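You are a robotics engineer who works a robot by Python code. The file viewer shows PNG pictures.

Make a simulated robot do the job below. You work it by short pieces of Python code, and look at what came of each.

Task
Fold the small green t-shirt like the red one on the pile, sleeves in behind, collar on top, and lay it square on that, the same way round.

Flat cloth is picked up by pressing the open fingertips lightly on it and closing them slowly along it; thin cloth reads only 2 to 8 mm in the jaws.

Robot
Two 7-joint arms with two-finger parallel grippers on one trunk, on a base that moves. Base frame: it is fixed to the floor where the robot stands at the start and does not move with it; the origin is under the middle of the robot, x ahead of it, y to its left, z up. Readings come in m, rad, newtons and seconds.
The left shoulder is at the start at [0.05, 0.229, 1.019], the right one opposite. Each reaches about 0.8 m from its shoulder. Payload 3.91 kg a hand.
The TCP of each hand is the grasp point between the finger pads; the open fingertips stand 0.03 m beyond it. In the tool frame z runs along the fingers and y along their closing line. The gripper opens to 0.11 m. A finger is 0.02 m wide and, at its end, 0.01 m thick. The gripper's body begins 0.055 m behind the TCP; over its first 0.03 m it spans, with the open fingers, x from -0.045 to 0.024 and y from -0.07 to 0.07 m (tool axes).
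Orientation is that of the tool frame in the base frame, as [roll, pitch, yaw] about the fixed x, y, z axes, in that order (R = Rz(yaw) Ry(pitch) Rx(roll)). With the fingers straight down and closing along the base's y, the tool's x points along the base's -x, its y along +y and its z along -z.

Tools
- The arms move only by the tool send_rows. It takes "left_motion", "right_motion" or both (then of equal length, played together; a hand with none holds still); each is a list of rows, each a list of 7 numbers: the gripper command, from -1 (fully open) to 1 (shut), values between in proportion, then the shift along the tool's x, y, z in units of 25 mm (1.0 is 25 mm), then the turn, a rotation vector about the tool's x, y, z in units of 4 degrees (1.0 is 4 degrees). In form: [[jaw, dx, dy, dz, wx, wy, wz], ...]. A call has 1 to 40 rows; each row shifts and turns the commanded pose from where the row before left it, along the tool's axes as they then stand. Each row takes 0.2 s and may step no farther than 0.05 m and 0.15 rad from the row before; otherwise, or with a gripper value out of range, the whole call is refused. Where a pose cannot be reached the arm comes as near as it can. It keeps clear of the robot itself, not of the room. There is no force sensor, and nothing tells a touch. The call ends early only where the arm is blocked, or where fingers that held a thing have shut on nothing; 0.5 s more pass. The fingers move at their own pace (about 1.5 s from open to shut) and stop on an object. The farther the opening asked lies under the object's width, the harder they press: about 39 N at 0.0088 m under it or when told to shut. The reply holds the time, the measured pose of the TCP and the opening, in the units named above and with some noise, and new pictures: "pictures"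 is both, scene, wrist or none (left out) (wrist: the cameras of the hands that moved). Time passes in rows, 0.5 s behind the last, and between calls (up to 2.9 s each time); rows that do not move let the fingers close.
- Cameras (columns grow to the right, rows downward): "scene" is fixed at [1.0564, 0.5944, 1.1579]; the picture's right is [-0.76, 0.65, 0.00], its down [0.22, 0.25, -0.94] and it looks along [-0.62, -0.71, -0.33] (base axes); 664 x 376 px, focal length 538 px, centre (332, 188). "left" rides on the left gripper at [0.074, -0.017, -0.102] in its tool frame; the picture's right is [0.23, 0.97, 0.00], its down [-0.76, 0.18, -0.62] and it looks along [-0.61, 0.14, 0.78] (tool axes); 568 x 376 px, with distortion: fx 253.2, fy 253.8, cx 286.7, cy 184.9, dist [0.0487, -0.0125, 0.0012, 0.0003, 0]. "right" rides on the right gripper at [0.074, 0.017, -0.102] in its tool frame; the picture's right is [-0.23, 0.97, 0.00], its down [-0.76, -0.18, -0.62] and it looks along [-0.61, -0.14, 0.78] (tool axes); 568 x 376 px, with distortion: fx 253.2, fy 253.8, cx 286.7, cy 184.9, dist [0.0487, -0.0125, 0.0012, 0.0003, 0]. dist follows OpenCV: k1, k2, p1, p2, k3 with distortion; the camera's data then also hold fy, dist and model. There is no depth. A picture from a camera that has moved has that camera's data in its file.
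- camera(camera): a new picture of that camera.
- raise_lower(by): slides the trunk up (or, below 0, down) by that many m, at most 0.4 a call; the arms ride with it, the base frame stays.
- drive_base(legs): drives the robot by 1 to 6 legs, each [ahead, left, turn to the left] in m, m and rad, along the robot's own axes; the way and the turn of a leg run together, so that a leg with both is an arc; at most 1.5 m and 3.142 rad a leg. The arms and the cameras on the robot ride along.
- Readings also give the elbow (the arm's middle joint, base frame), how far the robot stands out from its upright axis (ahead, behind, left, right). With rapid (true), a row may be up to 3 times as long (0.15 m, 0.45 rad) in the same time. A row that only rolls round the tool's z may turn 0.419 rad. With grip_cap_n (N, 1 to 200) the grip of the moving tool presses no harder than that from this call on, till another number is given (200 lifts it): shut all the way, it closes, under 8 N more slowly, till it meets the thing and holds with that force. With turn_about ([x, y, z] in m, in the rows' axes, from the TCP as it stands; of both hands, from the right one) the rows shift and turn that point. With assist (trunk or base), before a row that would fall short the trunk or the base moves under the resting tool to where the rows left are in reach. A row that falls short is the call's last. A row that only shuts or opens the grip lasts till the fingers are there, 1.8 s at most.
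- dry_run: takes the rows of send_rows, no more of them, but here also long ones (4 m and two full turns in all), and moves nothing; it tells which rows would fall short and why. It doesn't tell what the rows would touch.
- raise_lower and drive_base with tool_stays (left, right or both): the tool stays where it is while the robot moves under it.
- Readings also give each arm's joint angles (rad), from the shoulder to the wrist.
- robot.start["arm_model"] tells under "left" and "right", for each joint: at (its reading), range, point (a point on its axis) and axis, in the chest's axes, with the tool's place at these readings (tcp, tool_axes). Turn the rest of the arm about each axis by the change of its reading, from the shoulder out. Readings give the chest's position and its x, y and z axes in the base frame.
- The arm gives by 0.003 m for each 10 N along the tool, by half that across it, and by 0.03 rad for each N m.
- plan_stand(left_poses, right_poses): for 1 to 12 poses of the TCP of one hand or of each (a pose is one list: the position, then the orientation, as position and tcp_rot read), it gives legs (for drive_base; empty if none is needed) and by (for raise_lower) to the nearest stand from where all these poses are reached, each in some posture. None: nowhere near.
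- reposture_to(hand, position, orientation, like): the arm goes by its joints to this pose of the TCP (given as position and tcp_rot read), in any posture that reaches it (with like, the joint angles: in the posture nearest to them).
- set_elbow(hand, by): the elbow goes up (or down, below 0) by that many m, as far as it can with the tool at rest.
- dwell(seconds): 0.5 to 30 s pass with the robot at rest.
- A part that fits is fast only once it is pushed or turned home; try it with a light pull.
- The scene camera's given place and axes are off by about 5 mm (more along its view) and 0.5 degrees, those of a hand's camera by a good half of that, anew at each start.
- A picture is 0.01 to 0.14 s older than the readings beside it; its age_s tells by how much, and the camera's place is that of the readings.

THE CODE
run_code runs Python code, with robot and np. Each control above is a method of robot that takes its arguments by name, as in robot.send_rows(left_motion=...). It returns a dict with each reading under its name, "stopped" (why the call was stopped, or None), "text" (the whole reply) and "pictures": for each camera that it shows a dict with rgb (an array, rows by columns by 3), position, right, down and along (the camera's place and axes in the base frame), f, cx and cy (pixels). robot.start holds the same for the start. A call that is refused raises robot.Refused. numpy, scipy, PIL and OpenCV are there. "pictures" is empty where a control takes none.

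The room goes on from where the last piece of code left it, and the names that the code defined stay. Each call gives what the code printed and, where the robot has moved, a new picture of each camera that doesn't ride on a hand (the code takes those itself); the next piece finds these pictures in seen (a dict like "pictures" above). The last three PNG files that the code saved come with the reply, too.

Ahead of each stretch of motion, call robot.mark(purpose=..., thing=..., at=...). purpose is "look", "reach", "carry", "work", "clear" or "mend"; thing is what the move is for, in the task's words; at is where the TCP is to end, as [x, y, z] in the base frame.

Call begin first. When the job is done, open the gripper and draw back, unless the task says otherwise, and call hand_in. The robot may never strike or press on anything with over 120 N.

Request:
begin()

```text
The code runs in /workdir/runs/start0.
t: 0.0
left_position: [0.359, 0.2132, 1.0239]
left_tcp_rot: [-3.139, 0.002, -3.136]
left_opening: 0.1099
left_joint angles: [2.34, 0.916, -1.822, 1.993, -1.002, 1.719, -2.075]
left_elbow: [0.2, 0.4632, 1.1581]
right_position: [0.3891, -0.1613, 1.0951]
right_tcp_rot: [3.141, 0.004, 3.138]
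right_opening: 0.1099
right_joint angles: [2.532, 0.621, -1.974, 1.686, -0.806, 1.707, -2.182]
right_elbow: [0.2069, -0.3938, 1.2299]
trunk travel left (down, up): [-0.239, 0.264]
robot x, y, heading: [-0.002, 0.0007, 0.001]
stands out: [0.43, 0.3, 0.53, 0.46]
chest position: [-0.0, 0.0001, 1.0191]
chest axes: [[1.0, 0.0, 0.0], [0.0, 1.0, 0.0], [0.0, 0.0, 1.0]]
at 0 s; pictures: scene
```

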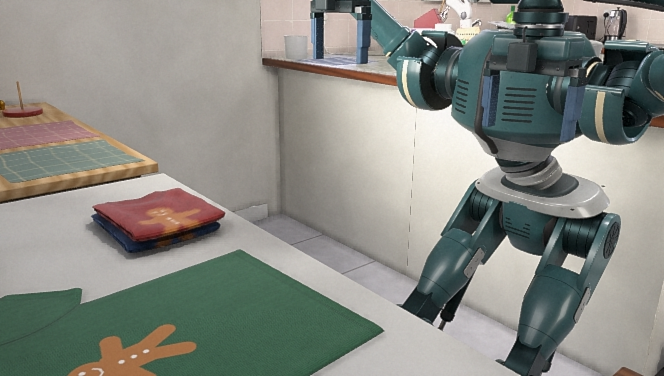

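```python
import numpy as np, cv2, json
from PIL import Image
print(robot.start.keys())
print(robot.start['text'])
print(robot.start['arm_model'])
P={}
for c in ['scene','left','right']:
    r=robot.camera(camera=c)
    p=r['pictures'][c]; P[c]=p
    print(c,{k:v for k,v in p.items() if k!='rgb'})
    Image.fromarray(p['rgb']).resize((p['rgb'].shape[1]*2,p['rgb'].shape[0]*2),Image.LANCZOS).save(f'{c}0.png')
```

```text
dict_keys(['stopped', 'text', 't', 'left_position', 'left_tcp_rot', 'left_opening', 'left_joint angles', 'left_elbow', 'right_position', 'right_tcp_rot', 'right_opening', 'right_joint angles', 'right_elbow', 'trunk travel left (down, up)', 'robot x, y, heading', 'stands out', 'chest position', 'chest axes', 'pictures', 'arm_model'])
t: 0.0
left_position: [0.359, 0.2132, 1.0239]
left_tcp_rot: [-3.139, 0.002, -3.136]
left_opening: 0.1099
left_joint angles: [2.34, 0.916, -1.822, 1.993, -1.002, 1.719, -2.075]
left_elbow: [0.2, 0.4632, 1.1581]
right_position: [0.3891, -0.1613, 1.0951]
right_tcp_rot: [3.141, 0.004, 3.138]
right_opening: 0.1099
right_joint angles: [2.532, 0.621, -1.974, 1.686, -0.806, 1.707, -2.182]
right_elbow: [0.2069, -0.3938, 1.2299]
trunk travel left (down, up): [-0.239, 0.264]
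robot x, y, heading: [-0.002, 0.0007, 0.001]
stands out: [0.43, 0.3, 0.53, 0.46]
chest position: [-0.0, 0.0001, 1.0191]
chest axes: [[1.0, 0.0, 0.0], [0.0, 1.0, 0.0], [0.0, 0.0, 1.0]]
{'left': {'at': [2.34101, 0.9163, -1.82177, 1.99369, -1.00217, 1.71915, -2.07467], 'range': [[-1.15192, 2.96706], [-0.40143, 2.56563], [-2.56563, 2.56563], [0.03491, 2.51327], [-2.86234, 2.86234], [-2.00713, 2.00713], [-3.00197, 3.00197]], 'point': [[0.05, 0.1646, 0.0], [0.05, 0.229, 0.0], [0.0906, 0.3028, 0.0394], [0.2, 0.4631, 0.1386], [0.2601, 0.3899, 0.1637], [0.3583, 0.2138, 0.1946], [0.3584, 0.2136, 0.1396]], 'axis': [[0.0, -1.0, 0.0], [-0.6963, 0.0, 0.7178], [-0.437, -0.7933, -0.4239], [0.533, 0.1512, -0.8325], [-0.4814, 0.8634, -0.1513], [0.8734, 0.4871, 0.0008], [-0.0024, 0.0027, 1.0]], 'slides': [False, False, False, False, False, False, False], 'tcp': [0.3587, 0.2132, 0.0046], 'tool_axes': [[-1.0, -0.0049, -0.0024], [-0.0049, 1.0, -0.0027], [0.0024, -0.0027, -1.0]]}, 'right': {'at': [2.53317, 0.62081, -1.97362, 1.68581, -0.80652, 1.70693, -2.18114], 'range': [[-1.15192, 2.96706], [-0.40143, 2.56563], [-2.56563, 2.56563], [0.03491, 2.51327], [-2.86234, 2.86234], [-2.00713, 2.00713], [-3.00197, 3.00197]], 'point': [[0.05, -0.1646, 0.0], [0.05, -0.229, 0.0], [0.0932, -0.2831, 0.0621], [0.2067, -0.3944, 0.2112], [0.2721, -0.3264, 0.2381], [0.3884, -0.1612, 0.2661], [0.3886, -0.1612, 0.2111]], 'axis': [[0.0, -1.0, 0.0], [0.8205, 0.0, -0.5716], [0.4649, -0.5817, 0.6674], [-0.6245, 0.3189, 0.713], [0.5701, 0.8101, 0.137], [-0.8175, 0.5759, -0.003], [0.0032, -0.0007, -1.0]], 'slides': [False, False, False, False, False, False, False], 'tcp': [0.389, -0.1613, 0.0761], 'tool_axes': [[-1.0, 0.0033, -0.0032], [0.0033, 1.0, -0.0007], [0.0032, -0.0007, -1.0]]}}
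scene {'position': array([1.0564, 0.5944, 1.1579]), 'right': array([-0.7574,  0.653 ,  0.    ]), 'down': array([ 0.2154,  0.2499, -0.944 ]), 'along': array([-0.6164, -0.715 , -0.3299]), 'f': 537.9, 'cx': 332.0, 'cy': 188.0, 'age_s': 0.073}
left {'position': array([0.2856, 0.1966, 1.1267]), 'right': array([-0.2326,  0.9726, -0.0037]), 'down': array([0.7582, 0.1836, 0.6256]), 'along': array([ 0.6091,  0.1427, -0.7802]), 'f': 253.2, 'cx': 286.7, 'cy': 184.9, 'fy': 253.8, 'dist': array([ 0.0487, -0.0125,  0.0012,  0.0003,  0.    ]), 'model': 'radial', 'age_s': 0.03}
right {'position': array([ 0.3156, -0.1439,  1.1979]), 'right': array([ 2.300e-01,  9.732e-01, -1.000e-04]), 'down': array([ 0.7582, -0.1792,  0.6269]), 'along': array([ 0.61  , -0.1442, -0.7791]), 'f': 253.2, 'cx': 286.7, 'cy': 184.9, 'fy': 253.8, 'dist': array([ 0.0487, -0.0125,  0.0012,  0.0003,  0.    ]), 'model': 'radial', 'age_s': 0.026}
at 0 s; pictures: scene0.png, left0.png, right0.png
```

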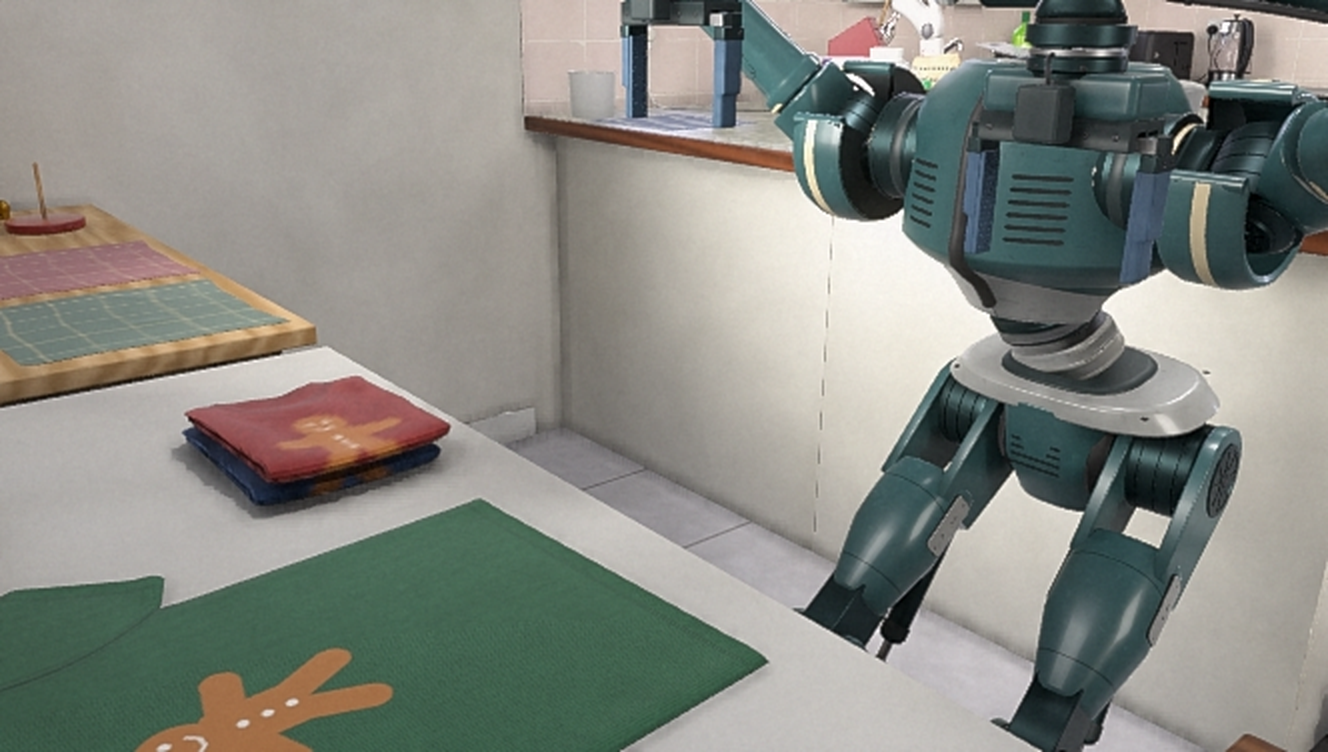

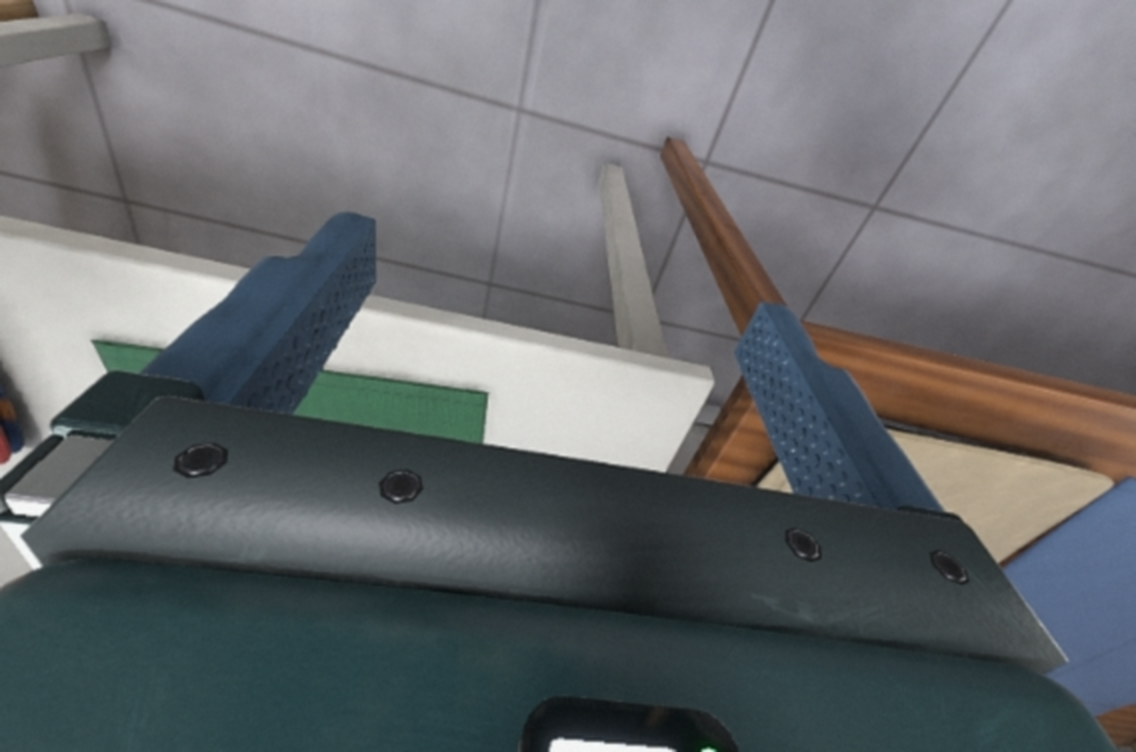

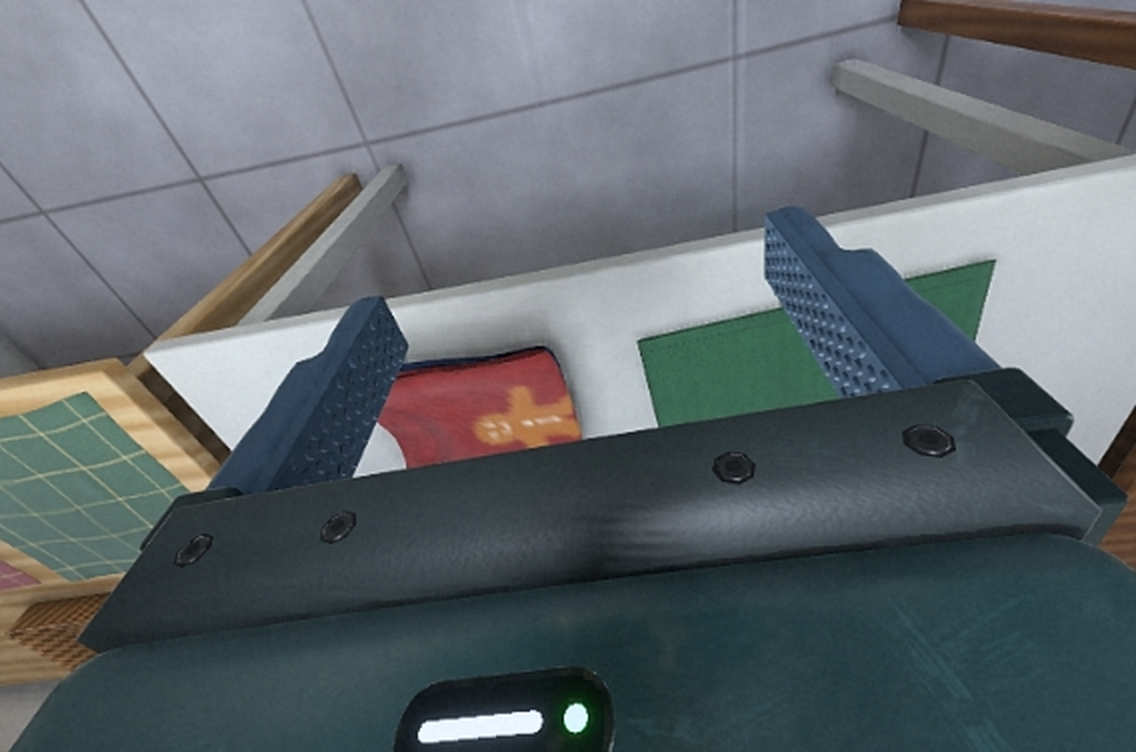

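```python
def ray(p,u,v):
    if 'dist' in p:
        K=np.array([[p['f'],0,p['cx']],[0,p['fy'],p['cy']],[0,0,1]])
        x,y=cv2.undistortPoints(np.array([[[u,v]]],float),K,np.array(p['dist']))[0,0]
    else:
        x=(u-p['cx'])/p['f'];y=(v-p['cy'])/p['f']
    d=np.array(p['right'])*x+np.array(p['down'])*y+np.array(p['along'])
    return np.array(p['position']),d/np.linalg.norm(d)
def onz(p,u,v,z):
    o,d=ray(p,u,v); return o+d*(z-o[2])/d[2]
def tri(obs):
    A=np.zeros((3,3));b=np.zeros(3)
    for p,u,v in obs:
        o,d=ray(p,u,v);M=np.eye(3)-np.outer(d,d);A+=M;b+=M@o
    X=np.linalg.solve(A,b)
    res=[np.linalg.norm(np.cross(X-ray(p,u,v)[0],ray(p,u,v)[1])) for p,u,v in obs]
    return X,np.round(res,4)
def proj(p,X):
    X=np.atleast_2d(X)-p['position']
    c=np.stack([X@p['right'],X@p['down'],X@p['along']],1)
    x=c[:,0]/c[:,2];y=c[:,1]/c[:,2]
    if 'dist' in p:
        k1,k2,p1,p2,k3=p['dist'];r2=x*x+y*y;q=1+k1*r2+k2*r2*r2+k3*r2**3
        xd=x*q+2*p1*x*y+p2*(r2+2*x*x);yd=y*q+p1*(r2+2*y*y)+2*p2*x*y
        u=xd*p['f']+p['cx'];v=yd*p['fy']+p['cy']
        bad=(r2>3.0)|(c[:,2]<=0)
    else:
        u=x*p['f']+p['cx'];v=y*p['f']+p['cy'];bad=c[:,2]<=0
    u[bad]=-1e4;v[bad]=-1e4
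    return np.stack([u,v],1)
def ortho(p,z,xr=(0.3,1.1),yr=(-0.6,0.6),res=0.001,grid=0.05):
    # top view: up = +x, left = +y
    xs=np.arange(xr[1],xr[0],-res);ys=np.arange(yr[1],yr[0],-res)
    XX,YY=np.meshgrid(xs,ys,indexing='ij')
    uv=proj(p,np.stack([XX.ravel(),YY.ravel(),np.full(XX.size,z)],1)).reshape(XX.shape+(2,)).astype(np.float32)
    im=cv2.remap(p['rgb'],uv[...,0],uv[...,1],cv2.INTER_CUBIC)
    im=np.ascontiguousarray(im)
    if grid:
        ov=im.copy()
        for x in np.arange(np.ceil(xr[0]/grid)*grid,xr[1],grid):
            r=int(round((xr[1]-x)/res));cv2.line(ov,(0,r),(im.shape[1],r),(255,255,0),1)
        for y in np.arange(np.ceil(yr[0]/grid)*grid,yr[1],grid):
            c=int(round((yr[1]-y)/res));cv2.line(ov,(c,0),(c,im.shape[0]),(255,255,0),1)
        im=cv2.addWeighted(ov,0.3,im,0.7,0)
        for x in np.arange(np.ceil(xr[0]/grid)*grid,xr[1],grid):
            r=int(round((xr[1]-x)/res));cv2.putText(im,f'{x:.2f}',(0,r),0,0.4,(0,0,255),1)
        for y in np.arange(np.ceil(yr[0]/grid)*grid,yr[1],grid):
            c=int(round((yr[1]-y)/res));cv2.putText(im,f'{y:.2f}',(c-15,12),0,0.38,(0,0,255),1)
    return im
def save(im,n): Image.fromarray(im).save(n)
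def crop(p,u0,v0,u1,v1,s=4):
    return cv2.resize(p['rgb'][v0:v1,u0:u1],None,fx=s,fy=s,interpolation=cv2.INTER_CUBIC)
S,L,R=P['scene'],P['left'],P['right']
h=lambda a:(a-0.5)/2
print(tri([(S,h(479),h(498)),(R,h(638),h(340)),(L,h(93),h(340))]))
print(tri([(S,h(768),h(660)),(R,h(996),h(260)),(L,h(488),h(392))]))
print(tri([(S,h(326),h(346)),(R,h(144),h(353))]))
print(tri([(S,h(450),h(425)),(R,h(548),h(350))]))
save(crop(S,80,175,240,265,8),'pile.png')
save(crop(R,170,160,310,245,8),'pileR.png')
```

```text
(array([ 0.63376049, -0.14645431,  0.75835705]), array([0.0056, 0.0033, 0.0032]))
(array([0.62074607, 0.18828975, 0.7572138 ]), array([0.0019, 0.003 , 0.0015]))
(array([ 0.53467169, -0.67028131,  0.7474628 ]), array([0.0032, 0.0032]))
(array([ 0.60338113, -0.23784247,  0.78773936]), array([0.0019, 0.0019]))
at 0 s; pictures: pile.png, pileR.png
```

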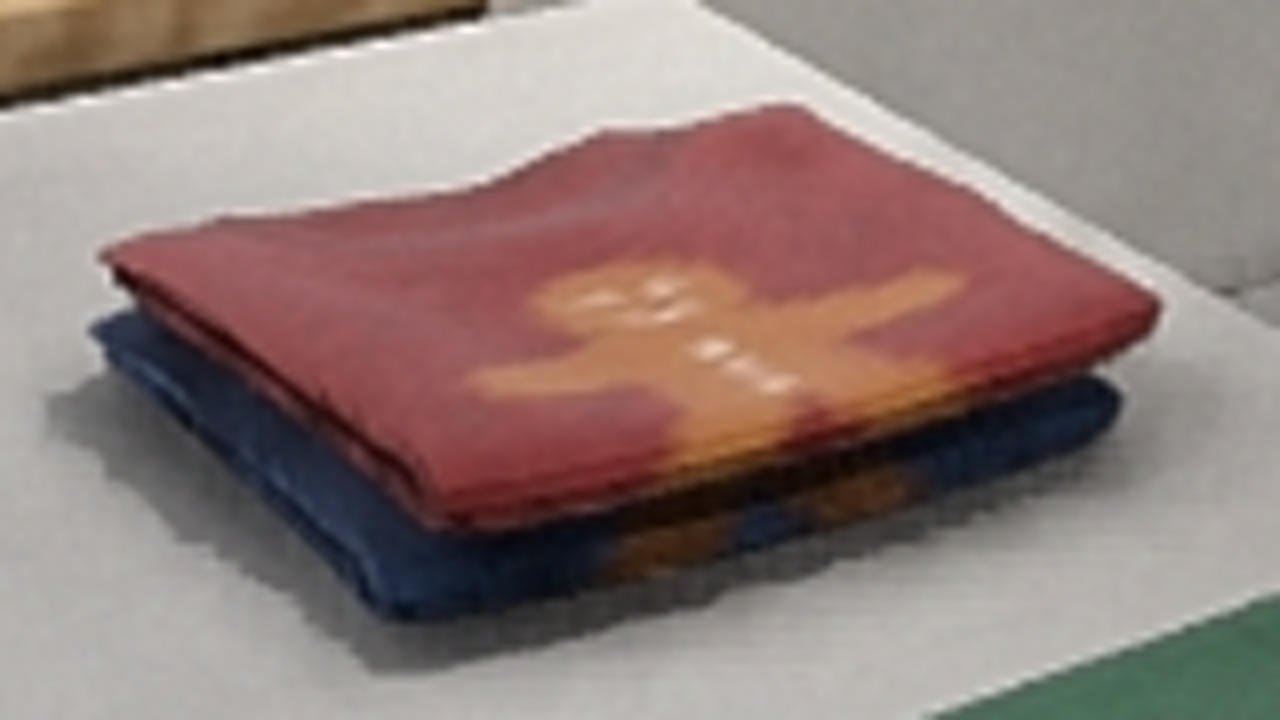

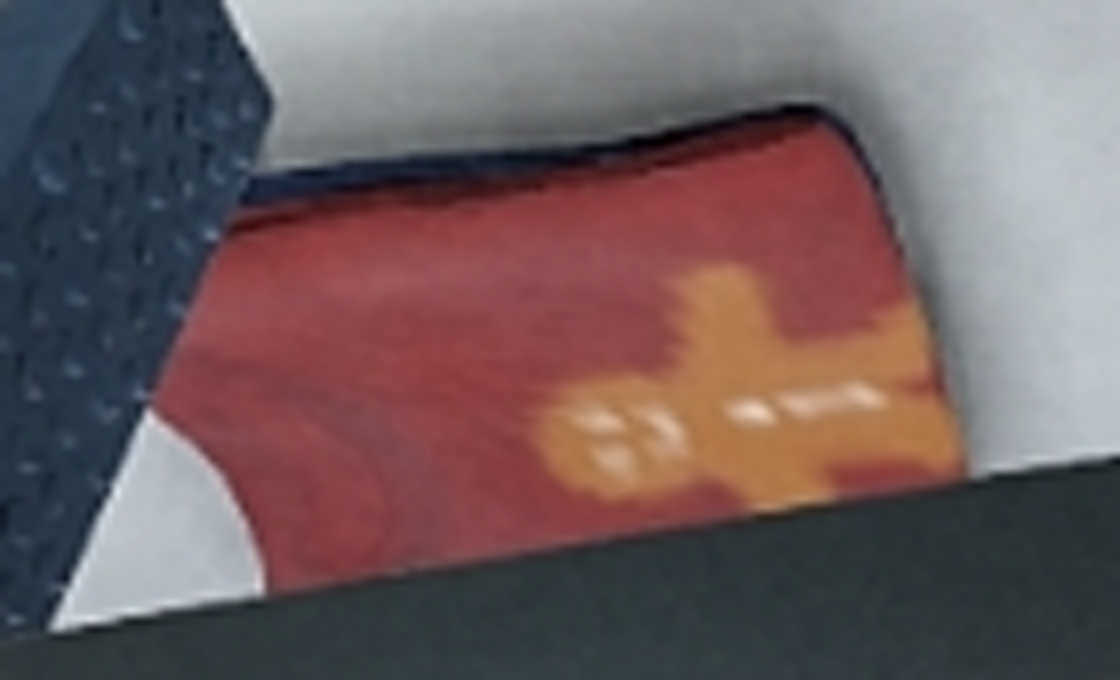

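```python
save(ortho(S,0.755,xr=(0.45,1.2),yr=(-0.7,0.5)),'oS.png')
save(ortho(S,0.79,xr=(0.5,0.9),yr=(-0.55,-0.15),res=0.0005),'oS2.png')
save(ortho(R,0.755,xr=(0.45,1.2),yr=(-0.7,0.5)),'oR.png')
```

```text
at 0 s; pictures: oS.png, oS2.png, oR.png
```

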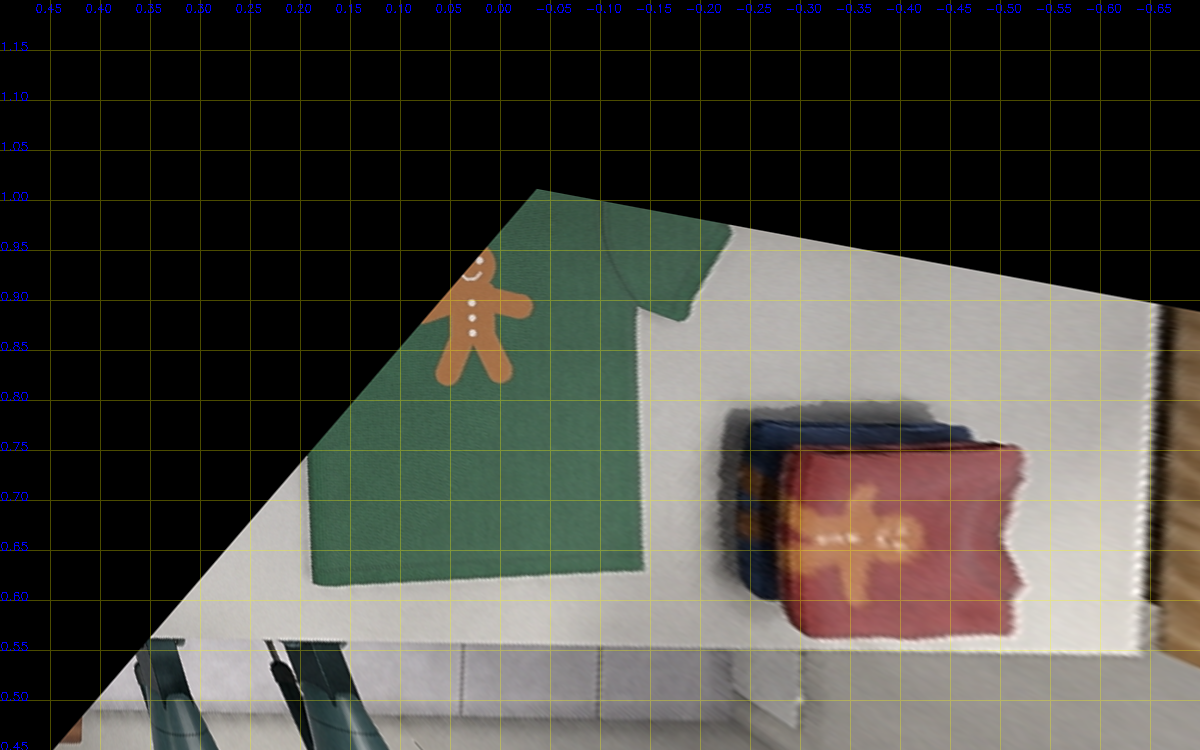

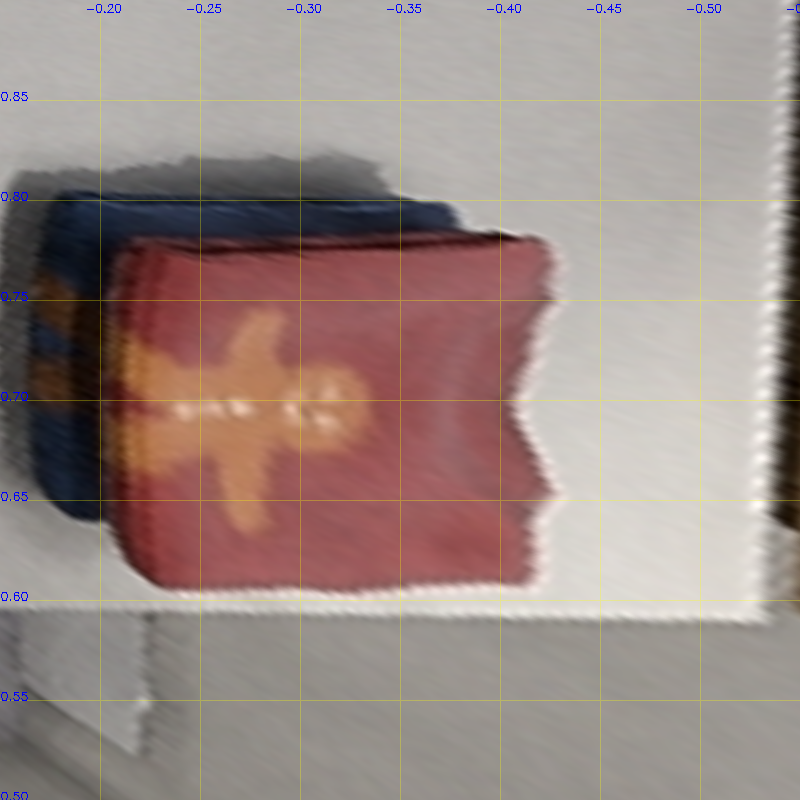

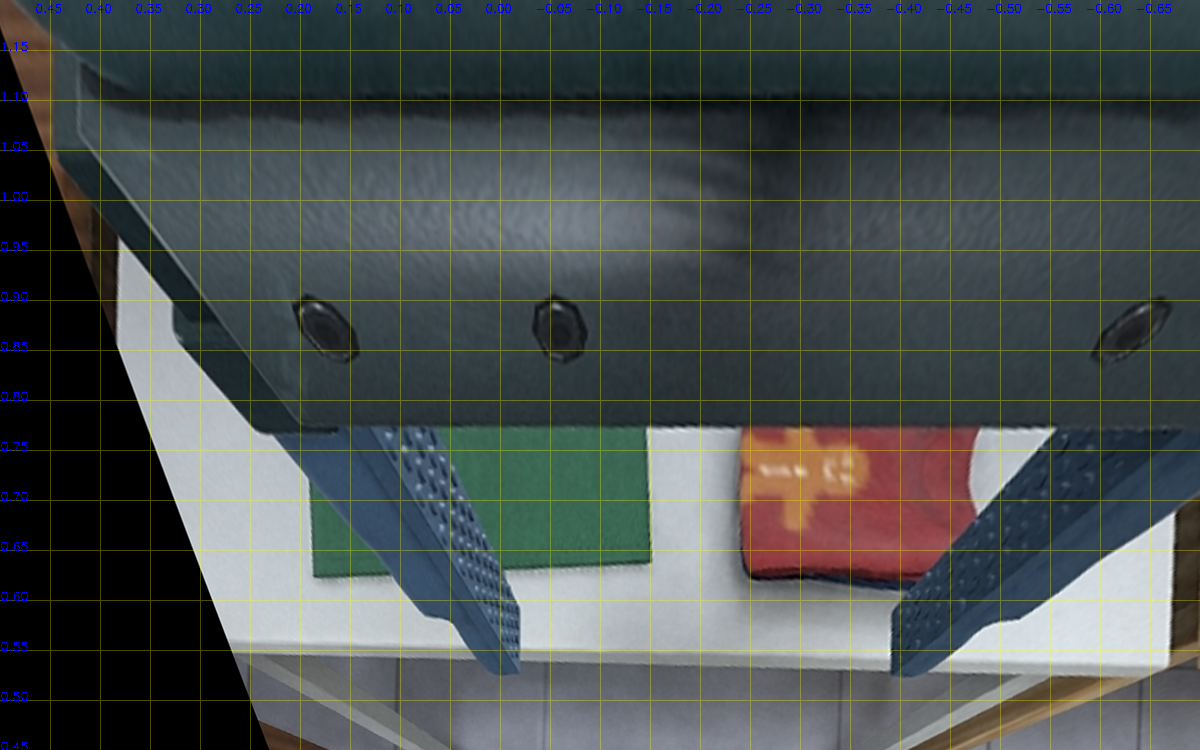

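```python
save(crop(S,380,140,664,376,4),'legs.png')
def ony(p,u,v,y):
    o,d=ray(p,u,v); return o+d*(y-o[1])/d[1]
for nm,(u,v),ys in [('Rknee',(405,305),(-0.08,-0.12,-0.16)),('Lknee',(500,365),(0.08,0.12,0.16)),('Rhip',(470,215),(-0.08,-0.12)),('Lhip',(575,235),(0.08,0.12)),('pelvisfront',(500,195),(0,)),('pelvisfront2',(520,225),(0,)),('chestfront',(500,125),(0,))]:
    print(nm,[np.round(ony(S,u,v,y),3) for y in ys])
# table legs on floor
print('left leg foot',onz(L,h(612),h(168),0),onz(R,h(845),h(72),0))
print('brown leg foot',onz(L,h(675),h(143),0),onz(R,h(903),h(12),0))
print('right leg foot',onz(R,h(395),h(175),0))
print('table corner L',onz(L,h(712),h(378),0.755))
print('edge',onz(R,h(600),h(268),0.755),onz(L,h(450),h(325),0.755),onz(S,h(700),h(555),0.755))
# side view of robot in the plane y=0.12
def sideview(p,y,xr=(-0.4,0.7),zr=(0.2,1.3),res=0.0015):
    xs=np.arange(xr[0],xr[1],res);zs=np.arange(zr[1],zr[0],-res)
    ZZ,XX=np.meshgrid(zs,xs,indexing='ij')
    uv=proj(p,np.stack([XX.ravel(),np.full(XX.size,y),ZZ.ravel()],1)).reshape(XX.shape+(2,)).astype(np.float32)
    im=np.ascontiguousarray(cv2.remap(p['rgb'],uv[...,0],uv[...,1],cv2.INTER_CUBIC))
    for x in np.arange(xr[0],xr[1],0.1):
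        c=int((x-xr[0])/res);cv2.line(im,(c,0),(c,2000),(255,255,0),1);cv2.putText(im,f'{x:.1f}',(c,12),0,0.4,(255,0,0),1)
    for z in np.arange(zr[0],zr[1],0.1):
        r=int((zr[1]-z)/res);cv2.line(im,(0,r),(2000,r),(255,255,0),1);cv2.putText(im,f'{z:.1f}',(0,r),0,0.4,(255,0,0),1)
    return im
save(np.hstack([sideview(S,-0.11),sideview(S,0.11)]),'side.png')
```

```text
Rknee [array([ 0.264, -0.08 ,  0.527]), array([ 0.217, -0.12 ,  0.489]), array([ 0.17 , -0.16 ,  0.452])]
Lknee [array([0.118, 0.08 , 0.39 ]), array([0.191, 0.12 , 0.449]), array([0.264, 0.16 , 0.509])]
Rhip [array([ 0.048, -0.08 ,  0.682]), array([-0.012, -0.12 ,  0.654])]
Lhip [array([-0.158,  0.08 ,  0.625]), array([-0.063,  0.12 ,  0.667])]
pelvisfront [array([0.061, 0.   , 0.757])]
pelvisfront2 [array([-0.04 ,  0.   ,  0.658])]
chestfront [array([0.09 , 0.   , 0.917])]
left leg foot [0.60490405 0.35287236 0.        ] [0.62517678 0.34760313 0.        ]
brown leg foot [0.52691711 0.46637414 0.        ] [0.54873623 0.44226556 0.        ]
right leg foot [ 0.59902853 -0.63360108  0.        ]
table corner L [0.55399473 0.39390428 0.755     ]
edge [ 0.54517044 -0.17230987  0.755     ] [0.55193583 0.14720891 0.755     ] [0.5548542  0.05448445 0.755     ]
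at 0 s; pictures: legs.png, side.png
```

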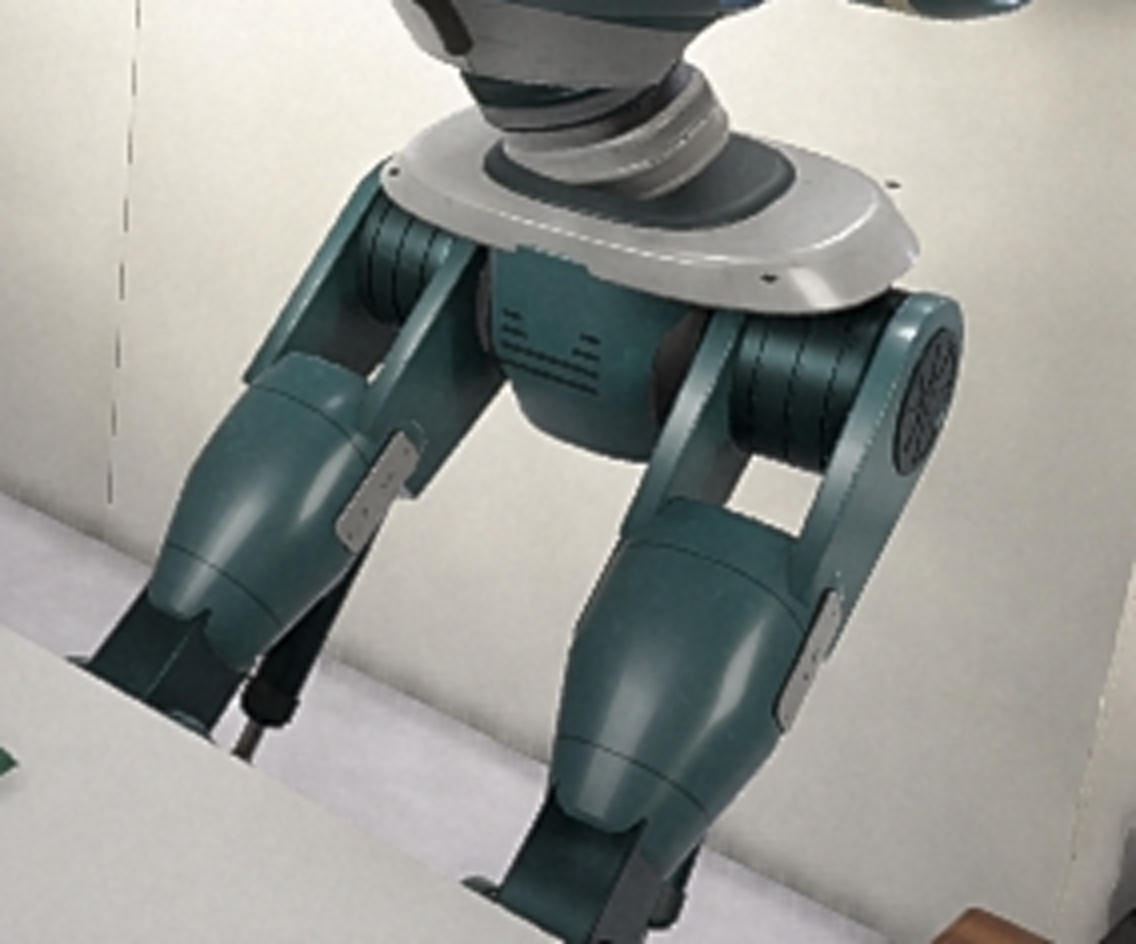

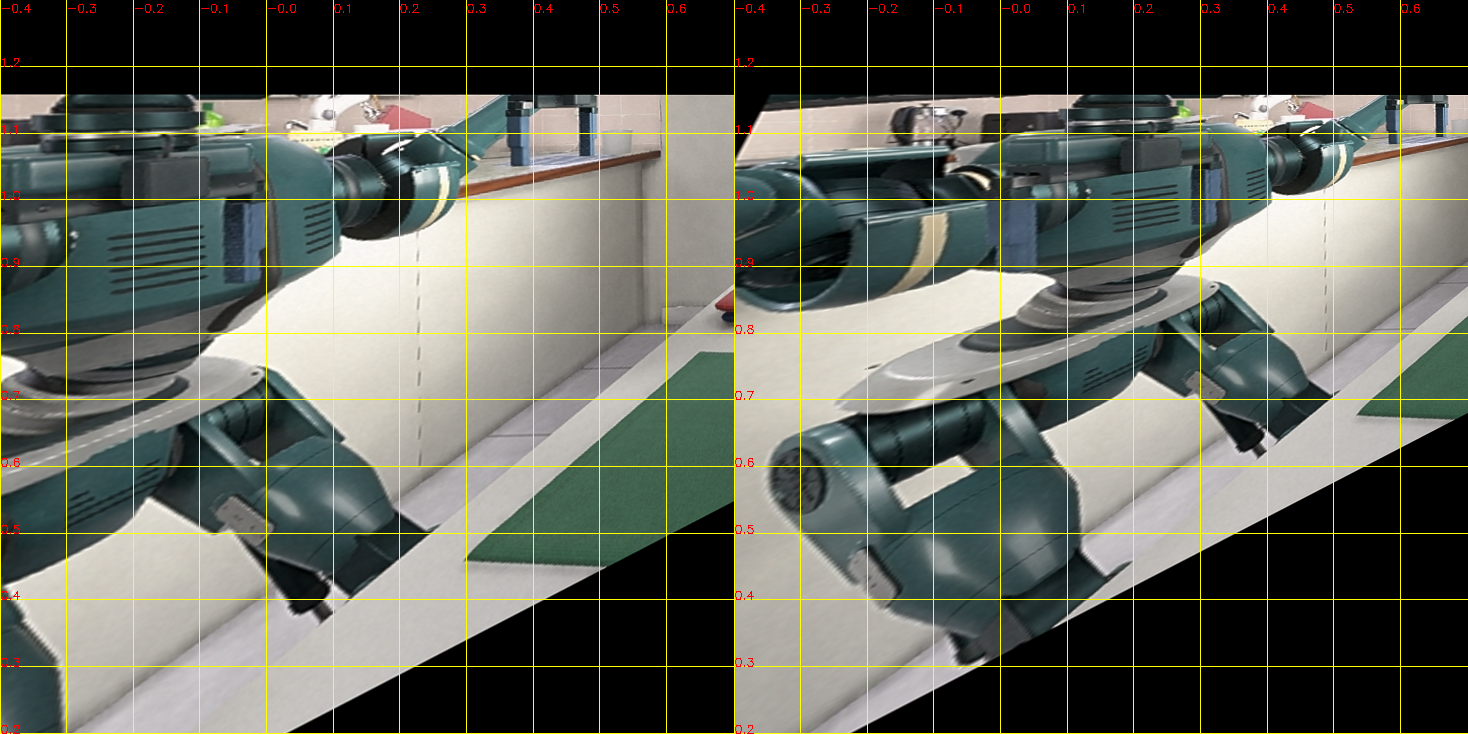

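```python
from scipy.spatial.transform import Rotation as Rot
from scipy.optimize import least_squares
AM=robot.start['arm_model']
def fk(hand,q):
    m=AM[hand];Rm=np.eye(3);t=np.zeros(3);pts=[]
    for i in range(7):
        p=np.array(m['point'][i]);a=np.array(m['axis'][i]);a=a/np.linalg.norm(a)
        pts.append(Rm@p+t)
        Ri=Rot.from_rotvec(a*(q[i]-m['at'][i])).as_matrix()
        t=Rm@(p-Ri@p)+t;Rm=Rm@Ri
    return Rm@np.array(m['tcp'])+t,Rm@np.array(m['tool_axes']).T,np.array(pts)
def Rz(a): return Rot.from_euler('z',a).as_matrix()
def Rx(a): return Rot.from_euler('x',a).as_matrix()
def Ry(a): return Rot.from_euler('y',a).as_matrix()
D=np.diag([-1.,1,-1]); rad=np.radians
def ik(hand,pos,Rw,stand,q0=None,w=0.003):
    c=np.array([stand[0],stand[1],stand[3] if len(stand)>3 else 1.019]);Rb=Rz(stand[2])
    p=Rb.T@(np.array(pos)-c);Rt=Rb.T@Rw
    m=AM[hand];lo,hi=np.array(m['range']).T
    q0=np.clip(np.array(m['at'] if q0 is None else q0),lo+0.031,hi-0.031)
    def f(q):
        a,b,_=fk(hand,q);return np.r_[a-p,0.2*Rot.from_matrix(b@Rt.T).as_rotvec(),w*(q-q0)]
    s=least_squares(f,q0,bounds=(lo+0.03,hi-0.03))
    a,b,pts=fk(hand,s.x)
    return s.x,np.linalg.norm(s.fun[:6]),(Rb@np.vstack([pts,a]).T).T+c
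def segd(A,B):
    def samp(P): return np.vstack([np.linspace(P[i],P[j],10) for i,j in [(1,3),(3,5),(5,7)]])
    a,b=samp(A),samp(B);return np.min(np.linalg.norm(a[:,None]-b[None],axis=2))
print(np.array(AM['left']['tool_axes']), Rot.from_euler('xyz',robot.start['left_tcp_rot']).as_matrix().round(4))
for hnd in ['left','right']:
    pts=np.array(AM[hnd]['point']);print(np.linalg.norm(pts[3]-pts[1]),np.linalg.norm(pts[5]-pts[3]),np.linalg.norm(pts[5]-AM[hnd]['tcp']))
def test(stand,pitch=15,tilt=20):
    out=[]
    ql=qr=None
    for nm,y0,z,t in [('Rp',-0.06,0.785,0),('Rup',0.11,0.96,-0),('Rd',-0.06,0.79,tilt),('Lp',0.115,0.785,0),('Lup',-0.055,0.96,0),('Ld',0.115,0.79,-tilt)]:
        # t>0: wrist toward -y
        Rl=Rx(rad(t))@D; Rr=Rx(rad(t))@Ry(rad(-pitch))@D
        yy=y0-0.03*np.sin(rad(t))
        ql,el,A=ik('left',[0.645,yy,z],Rl,stand,ql); qr,er,B=ik('right',[1.02,yy,z],Rr,stand,qr)
        print(' ',nm,'err %.3f %.3f'%(el,er),'clear %.3f'%segd(A,B),'qL',ql.round(1),'qR',qr.round(1),'elb',A[3].round(2),B[3].round(2))
for st in [(0.31,-0.065,rad(45)),(0.33,-0.04,rad(30)),(0.36,0.0,rad(20))]:
    print(st);test(st)
```

```text
[[-1.     -0.0049 -0.0024]
 [-0.0049  1.     -0.0027]
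 [ 0.0024 -0.0027 -1.    ]] [[-1.     -0.0056  0.002 ]
 [-0.0056  1.     -0.0026]
 [-0.002  -0.0026 -1.    ]]
0.31066504470248985 0.3005750821342315 0.19000136841612483
0.3106726412157981 0.3006844525411981 0.19000097368171565
(0.31, -0.065, np.float64(0.7853981633974483))
  Rp err 0.030 0.000 clear 0.203 qL [ 1.3 -0.4 -1.6  1.5 -1.8  1.5 -2. ] qR [ 2.1  1.1 -2.5  1.4 -1.5  1.  -2.1] elb [0.47 0.23 0.96] [ 0.8  -0.28  1.08]
  Rup err 0.000 0.000 clear 0.259 qL [ 1.7 -0.1 -1.2  1.5 -1.5  1.9 -2.3] qR [ 2.1  0.6 -2.2  0.9 -1.2  1.4 -2.1] elb [0.44 0.31 1.05] [ 0.79 -0.13  1.14]
  Rd err 0.079 0.000 clear 0.183 qL [ 1.3 -0.4 -1.6  1.6 -2.   1.7 -2. ] qR [ 2.   1.3 -2.3  1.5 -1.4  0.9 -2.2] elb [0.47 0.23 0.94] [ 0.78 -0.35  1.04]
  Lp err 0.000 0.000 clear 0.272 qL [ 1.3 -0.1 -1.4  1.5 -1.8  1.7 -2.3] qR [ 1.8  0.6 -2.2  1.  -1.3  1.1 -2. ] elb [0.42 0.31 0.94] [ 0.81 -0.12  1.06]
  Lup err 0.022 0.000 clear 0.187 qL [ 2.2 -0.4 -1.6  1.4 -1.   1.4 -2.2] qR [ 2.3  1.1 -2.2  1.4 -1.5  1.5 -2.2] elb [0.44 0.21 1.17] [ 0.79 -0.29  1.12]
  Ld err 0.000 0.000 clear 0.246 qL [ 1.7  0.1 -1.8  1.5 -1.2  1.1 -2.6] qR [ 1.6  0.3 -2.2  0.5 -1.4  1.5 -2.2] elb [0.4  0.35 1.04] [ 0.77 -0.03  1.02]
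(0.33, -0.04, np.float64(0.5235987755982988))
  Rp err 0.000 0.000 clear 0.192 qL [ 1.8 -0.4 -1.9  1.6 -1.3  1.2 -1.8] qR [ 1.9  0.7 -2.4  1.3 -1.4  1.  -2.1] elb [0.56 0.21 1.08] [ 0.79 -0.26  1.09]
  Rup err 0.000 0.000 clear 0.232 qL [ 2.1  0.2 -1.6  1.8 -1.1  1.5 -2.1] qR [ 1.9  0.2 -2.2  0.6 -1.2  1.4 -2.3] elb [0.47 0.36 1.16] [ 0.76 -0.1   1.12]
  Rd err 0.038 0.000 clear 0.184 qL [ 1.3 -0.4 -1.6  1.6 -1.9  1.9 -1.8] qR [ 1.9  1.  -2.2  1.4 -1.3  0.8 -2.3] elb [0.56 0.21 0.95] [ 0.77 -0.33  1.06]
  Lp err 0.000 0.000 clear 0.248 qL [ 1.3  0.2 -1.4  1.9 -1.8  1.7 -2. ] qR [ 1.7  0.2 -2.2  0.7 -1.2  1.1 -2.2] elb [0.49 0.37 0.94] [ 0.78 -0.1   1.04]
  Lup err 0.000 0.000 clear 0.189 qL [ 1.6 -0.4 -1.2  1.5 -1.5  1.9 -1.8] qR [ 2.2  0.7 -2.2  1.2 -1.3  1.4 -2.2] elb [0.57 0.21 1.04] [ 0.76 -0.27  1.15]
  Ld err 0.000 0.014 clear 0.208 qL [ 1.1  0.4 -1.2  1.9 -1.7  1.6 -2.2] qR [ 1.5 -0.1 -2.3  0.1 -1.3  1.4 -2.4] elb [0.44 0.4  0.9 ] [ 0.73 -0.02  0.99]
(0.36, 0.0, np.float64(0.3490658503988659))
  Rp err 0.000 0.000 clear 0.183 qL [ 1.8 -0.3 -1.9  1.7 -1.3  1.2 -1.6] qR [ 1.9  0.6 -2.3  1.3 -1.4  1.  -2.1] elb [0.63 0.22 1.09] [ 0.78 -0.26  1.09]
  Rup err 0.000 0.000 clear 0.233 qL [ 2.1  0.3 -1.6  2.  -1.1  1.5 -1.8] qR [ 2.   0.1 -2.1  0.7 -1.1  1.4 -2.3] elb [0.55 0.39 1.17] [ 0.76 -0.11  1.13]
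  Rd err 0.028 0.000 clear 0.169 qL [ 1.3 -0.4 -1.6  1.6 -1.8  1.9 -1.6] qR [ 1.8  0.8 -2.2  1.4 -1.3  0.8 -2.3] elb [0.63 0.2  0.95] [ 0.76 -0.33  1.06]
  Lp err 0.000 0.000 clear 0.250 qL [ 1.3  0.3 -1.4  2.1 -1.8  1.7 -1.8] qR [ 1.7  0.1 -2.2  0.8 -1.3  1.1 -2.1] elb [0.57 0.4  0.93] [ 0.78 -0.1   1.05]
  Lup err 0.000 0.000 clear 0.178 qL [ 1.6 -0.3 -1.2  1.6 -1.5  1.9 -1.5] qR [ 2.1  0.6 -2.2  1.2 -1.2  1.3 -2.3] elb [0.64 0.22 1.04] [ 0.76 -0.27  1.15]
  Ld err 0.000 0.008 clear 0.204 qL [ 1.1  0.5 -1.3  2.2 -1.8  1.5 -2. ] qR [ 1.5 -0.3 -2.3  0.1 -1.3  1.4 -2.4] elb [0.51 0.45 0.9 ] [ 0.73 -0.01  0.99]
at 0 s; pictures: none, as the robot has not moved
```

```python
import time
def fk_fast_setup(hand):
    m=AM[hand];A=np.array(m['axis']);A/=np.linalg.norm(A,axis=1)[:,None]
    return np.array(m['point']),A,np.array(m['at']),np.array(m['tcp']),np.array(m['tool_axes']).T,np.array(m['range'])
FS={h_:fk_fast_setup(h_) for h_ in ['left','right']}
def rodr(a,t):
    K=np.array([[0,-a[2],a[1]],[a[2],0,-a[0]],[-a[1],a[0],0]]);return np.eye(3)+np.sin(t)*K+(1-np.cos(t))*K@K
def fkj(hand,q):
    Pp,A,at,tcp,TA,_=FS[hand];Rm=np.eye(3);t=np.zeros(3);pts=np.zeros((7,3));ax=np.zeros((7,3))
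    for i in range(7):
        pts[i]=Rm@Pp[i]+t;ax[i]=Rm@A[i];Ri=rodr(A[i],q[i]-at[i]);t=Rm@(Pp[i]-Ri@Pp[i])+t;Rm=Rm@Ri
    return Rm@tcp+t,Rm@TA,pts,ax
def ik(hand,pos,Rw,stand,q0=None,mg=0.08):
    c=np.array([stand[0],stand[1],stand[3] if len(stand)>3 else 1.019]);Rb=Rz(stand[2])
    p=Rb.T@(np.array(pos)-c);Rt=Rb.T@Rw
    lo,hi=FS[hand][5].T;lo=lo+mg;hi=hi-mg;lo[3]=0.45
    q=np.clip(np.array(FS[hand][2] if q0 is None else q0),lo,hi)
    for it in range(40):
        a,b,pts,ax=fkj(hand,q);E=Rt@b.T
        w=0.5*np.array([E[2,1]-E[1,2],E[0,2]-E[2,0],E[1,0]-E[0,1]])
        s=np.linalg.norm(w);an=np.arctan2(s,(np.trace(E)-1)/2);w=w*(an/max(s,1e-9))
        e=np.r_[p-a,0.2*w]
        if np.linalg.norm(e)<2e-4:break
        J=np.vstack([np.cross(ax,a-pts).T,0.2*ax.T])
        for k in range(2):
            dq=J.T@np.linalg.solve(J@J.T+1e-4*np.eye(6),e)
            bad=((q<=lo+1e-6)&(dq<0))|((q>=hi-1e-6)&(dq>0))
            if not bad.any():break
            J[:,bad]=0
        dq*=min(1,0.4/np.abs(dq).max());q=np.clip(q+dq,lo,hi)
    return q,np.linalg.norm(e),(Rb@np.vstack([pts,a]).T).T+c
def foldposes(side,tilt):
    if side=='R': return [(-0.06,0.785,0),(0.10,0.965,0),(-0.06,0.79,tilt)]
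    return [(0.115,0.785,0),(-0.045,0.965,0),(0.115,0.79,-tilt)]
def ev(stand,far,sides,pitch=20,tilt=15):
    near='left' if far=='right' else 'right';qn=qf=None;E=0;C=1
    for s in sides:
        for y0,z,t in foldposes(s,tilt):
            yy=y0-0.03*np.sin(rad(t))
            qn,en,A=ik(near,[0.645,yy,z],Rx(rad(t))@D,stand,qn);qf,ef,B=ik(far,[1.02,yy,z],Rx(rad(t))@Ry(rad(-pitch))@D,stand,qf)
            E=max(E,en,ef);C=min(C,segd(A,B))
            if E>0.01: return E,C
    return E,C
t0=time.time()
for far in ['right','left']:
  for sides in ['RL','R','L']:
    good=[]
    for ps in [0,15,30,45]:
        ps=ps if far=='right' else -ps
        xb=0.485-(0.09*np.cos(rad(ps))+0.21*abs(np.sin(rad(ps))));xb=min(xb,0.37)
        for yb in np.arange(-0.3,0.31,0.05):
            E,C=ev((xb,yb,rad(ps)),far,sides)
            if E<0.002: good.append((ps,round(xb,2),round(yb,2),round(C,2)))
    print(far,sides,[tuple(float(v) for v in g) for g in good],time.time()-t0)
```

```text
right RL [] 0.7148323059082031
right R [] 1.312398910522461
right L [(15.0, 0.34, 0.05, 0.16)] 1.8898262977600098
left RL [] 2.4768831729888916
left R [(-15.0, 0.34, -0.0, 0.16)] 3.044457197189331
left L [] 3.636075019836426
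at 0 s; pictures: none, as the robot has not moved
```

```python
def ev2(stand,side,pitch=25,tn=25,tf=15,verbose=False,flipnear=False):
    far='left' if side=='R' else 'right';near='right' if side=='R' else 'left';s=1 if side=='R' else -1
    y0=0.028-s*0.088
    qn=qf=None;E=0;C=1
    for y,z,k in [(y0,0.785,0),(y0+s*0.08,0.88,0.5),(y0+s*0.16,0.965,1),(y0+s*0.07,0.86,1),(y0,0.79,1)]:
        Dn=Rz(np.pi)@D if flipnear else D
        qn,en,A=ik(near,[0.645,y-s*0.03*np.sin(rad(tn*k)),z],Rx(rad(s*tn*k))@Dn,stand,qn);qf,ef,B=ik(far,[1.01,y-s*0.03*np.sin(rad(tf*k)),z],Rx(rad(s*tf*k))@Ry(rad(-pitch))@D,stand,qf)
        E=max(E,en,ef);C=min(C,segd(A,B))
        if verbose: print('  %.3f %.3f clear %.3f'%(en,ef,segd(A,B)),qn.round(1),qf.round(1),A[3].round(2),B[3].round(2))
    return E,C
for zt in [1.019,1.06]:
 for ps in [0,10,20,30]:
  for xb in [0.33,0.36,0.39]:
    if xb+0.09*np.cos(rad(ps))+0.21*np.sin(rad(ps))>0.505: continue
    good=[]
    for yb in np.arange(-0.15,0.31,0.025):
        E,C=ev2((xb,yb,rad(ps),zt),'L')
        if E<0.002: good.append((round(float(yb),3),round(float(C),2)))
    print(zt,ps,xb,good)
```

```text
1.019 0 0.33 [(0.15, 0.15), (0.175, 0.14), (0.2, 0.13), (0.225, 0.12)]
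1.019 0 0.36 [(0.1, 0.18), (0.125, 0.17), (0.15, 0.16), (0.175, 0.15), (0.2, 0.14), (0.225, 0.13)]
1.019 0 0.39 [(0.125, 0.17), (0.15, 0.16), (0.175, 0.15), (0.2, 0.14), (0.225, 0.13)]
1.019 10 0.33 [(0.075, 0.19), (0.1, 0.18), (0.125, 0.17), (0.15, 0.16), (0.175, 0.15)]
1.019 10 0.36 [(0.025, 0.21), (0.05, 0.2), (0.075, 0.19), (0.1, 0.18), (0.125, 0.17), (0.15, 0.15), (0.175, 0.14)]
1.019 20 0.33 [(-0.0, 0.22), (0.025, 0.21), (0.05, 0.19), (0.075, 0.18), (0.1, 0.17), (0.125, 0.16)]
1.06 0 0.33 [(0.175, 0.15), (0.2, 0.14), (0.225, 0.13)]
1.06 0 0.36 [(0.125, 0.18), (0.15, 0.17), (0.175, 0.16), (0.2, 0.15), (0.225, 0.14)]
1.06 0 0.39 [(0.1, 0.2), (0.125, 0.18), (0.15, 0.17), (0.175, 0.16), (0.2, 0.15), (0.225, 0.14)]
1.06 10 0.33 [(0.1, 0.19), (0.125, 0.18), (0.15, 0.17), (0.175, 0.16)]
1.06 10 0.36 [(0.05, 0.22), (0.075, 0.2), (0.1, 0.19), (0.125, 0.18), (0.15, 0.17), (0.175, 0.15)]
1.06 20 0.33 [(0.025, 0.22), (0.05, 0.21), (0.075, 0.19), (0.1, 0.18), (0.125, 0.17)]
at 0 s; pictures: none, as the robot has not moved
```

```python
def arcleg(cur,goal):
    d=Rz(-cur[2])[:2,:2]@(np.array(goal[:2])-np.array(cur[:2]));th=goal[2]-cur[2]
    if abs(th)<1e-4: return [float(d[0]),float(d[1]),0.0]
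    V=np.array([[np.sin(th),-(1-np.cos(th))],[1-np.cos(th),np.sin(th)]])/th
    v=np.linalg.solve(V,d);return [float(v[0]),float(v[1]),float(th)]
leg=arcleg(robot.start['robot x, y, heading'],(0.345,0.02,rad(19)));print(leg)
robot.mark(purpose='reach',thing='small green t-shirt',at=[0.645,0.115,0.80])
r=robot.drive_base(legs=[leg]);print(r['text']);last=r
def shots(cams=('left','right','scene')):
    global last
    o={}
    for c in cams:
        rr=robot.camera(camera=c);o[c]=rr['pictures'][c]
    return o
P1=shots()
def big(p,s=2): return cv2.resize(p['rgb'],None,fx=s,fy=s,interpolation=cv2.INTER_CUBIC)
save(np.hstack([big(P1['left'],1.5),big(P1['right'],1.5)]),'w.png')
save(ortho(P1['right'],0.755,xr=(0.5,1.2),yr=(-0.55,0.45)),'oR.png')
save(ortho(P1['left'],0.755,xr=(0.5,1.2),yr=(-0.55,0.45)),'oL.png')
```

```text
[0.34698550070019707, -0.03858440295612623, 0.33061255787892263]
t: 2.6
left_position: [0.6304, 0.3356, 1.0236]
left_tcp_rot: [-3.14, 0.002, -2.813]
left_opening: 0.1099
left_joint angles: [2.34, 0.916, -1.822, 1.993, -1.002, 1.719, -2.075]
left_elbow: [0.4, 0.5218, 1.158]
right_position: [0.778, -0.0097, 1.0951]
right_tcp_rot: [3.142, 0.003, -2.821]
right_opening: 0.1099
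right_joint angles: [2.532, 0.621, -1.974, 1.686, -0.806, 1.707, -2.182]
right_elbow: [0.679, -0.2889, 1.2301]
trunk travel left (down, up): [-0.239, 0.264]
robot x, y, heading: [0.36, 0.0192, 0.321]
stands out: [0.43, 0.3, 0.53, 0.46]
chest position: [0.358, 0.0195, 1.0191]
chest axes: [[0.948, 0.3181, -0.0002], [-0.3181, 0.948, 0.0], [0.0002, 0.0, 1.0]]
at 3 s; pictures: scene, w.png, oR.png, oL.png
```

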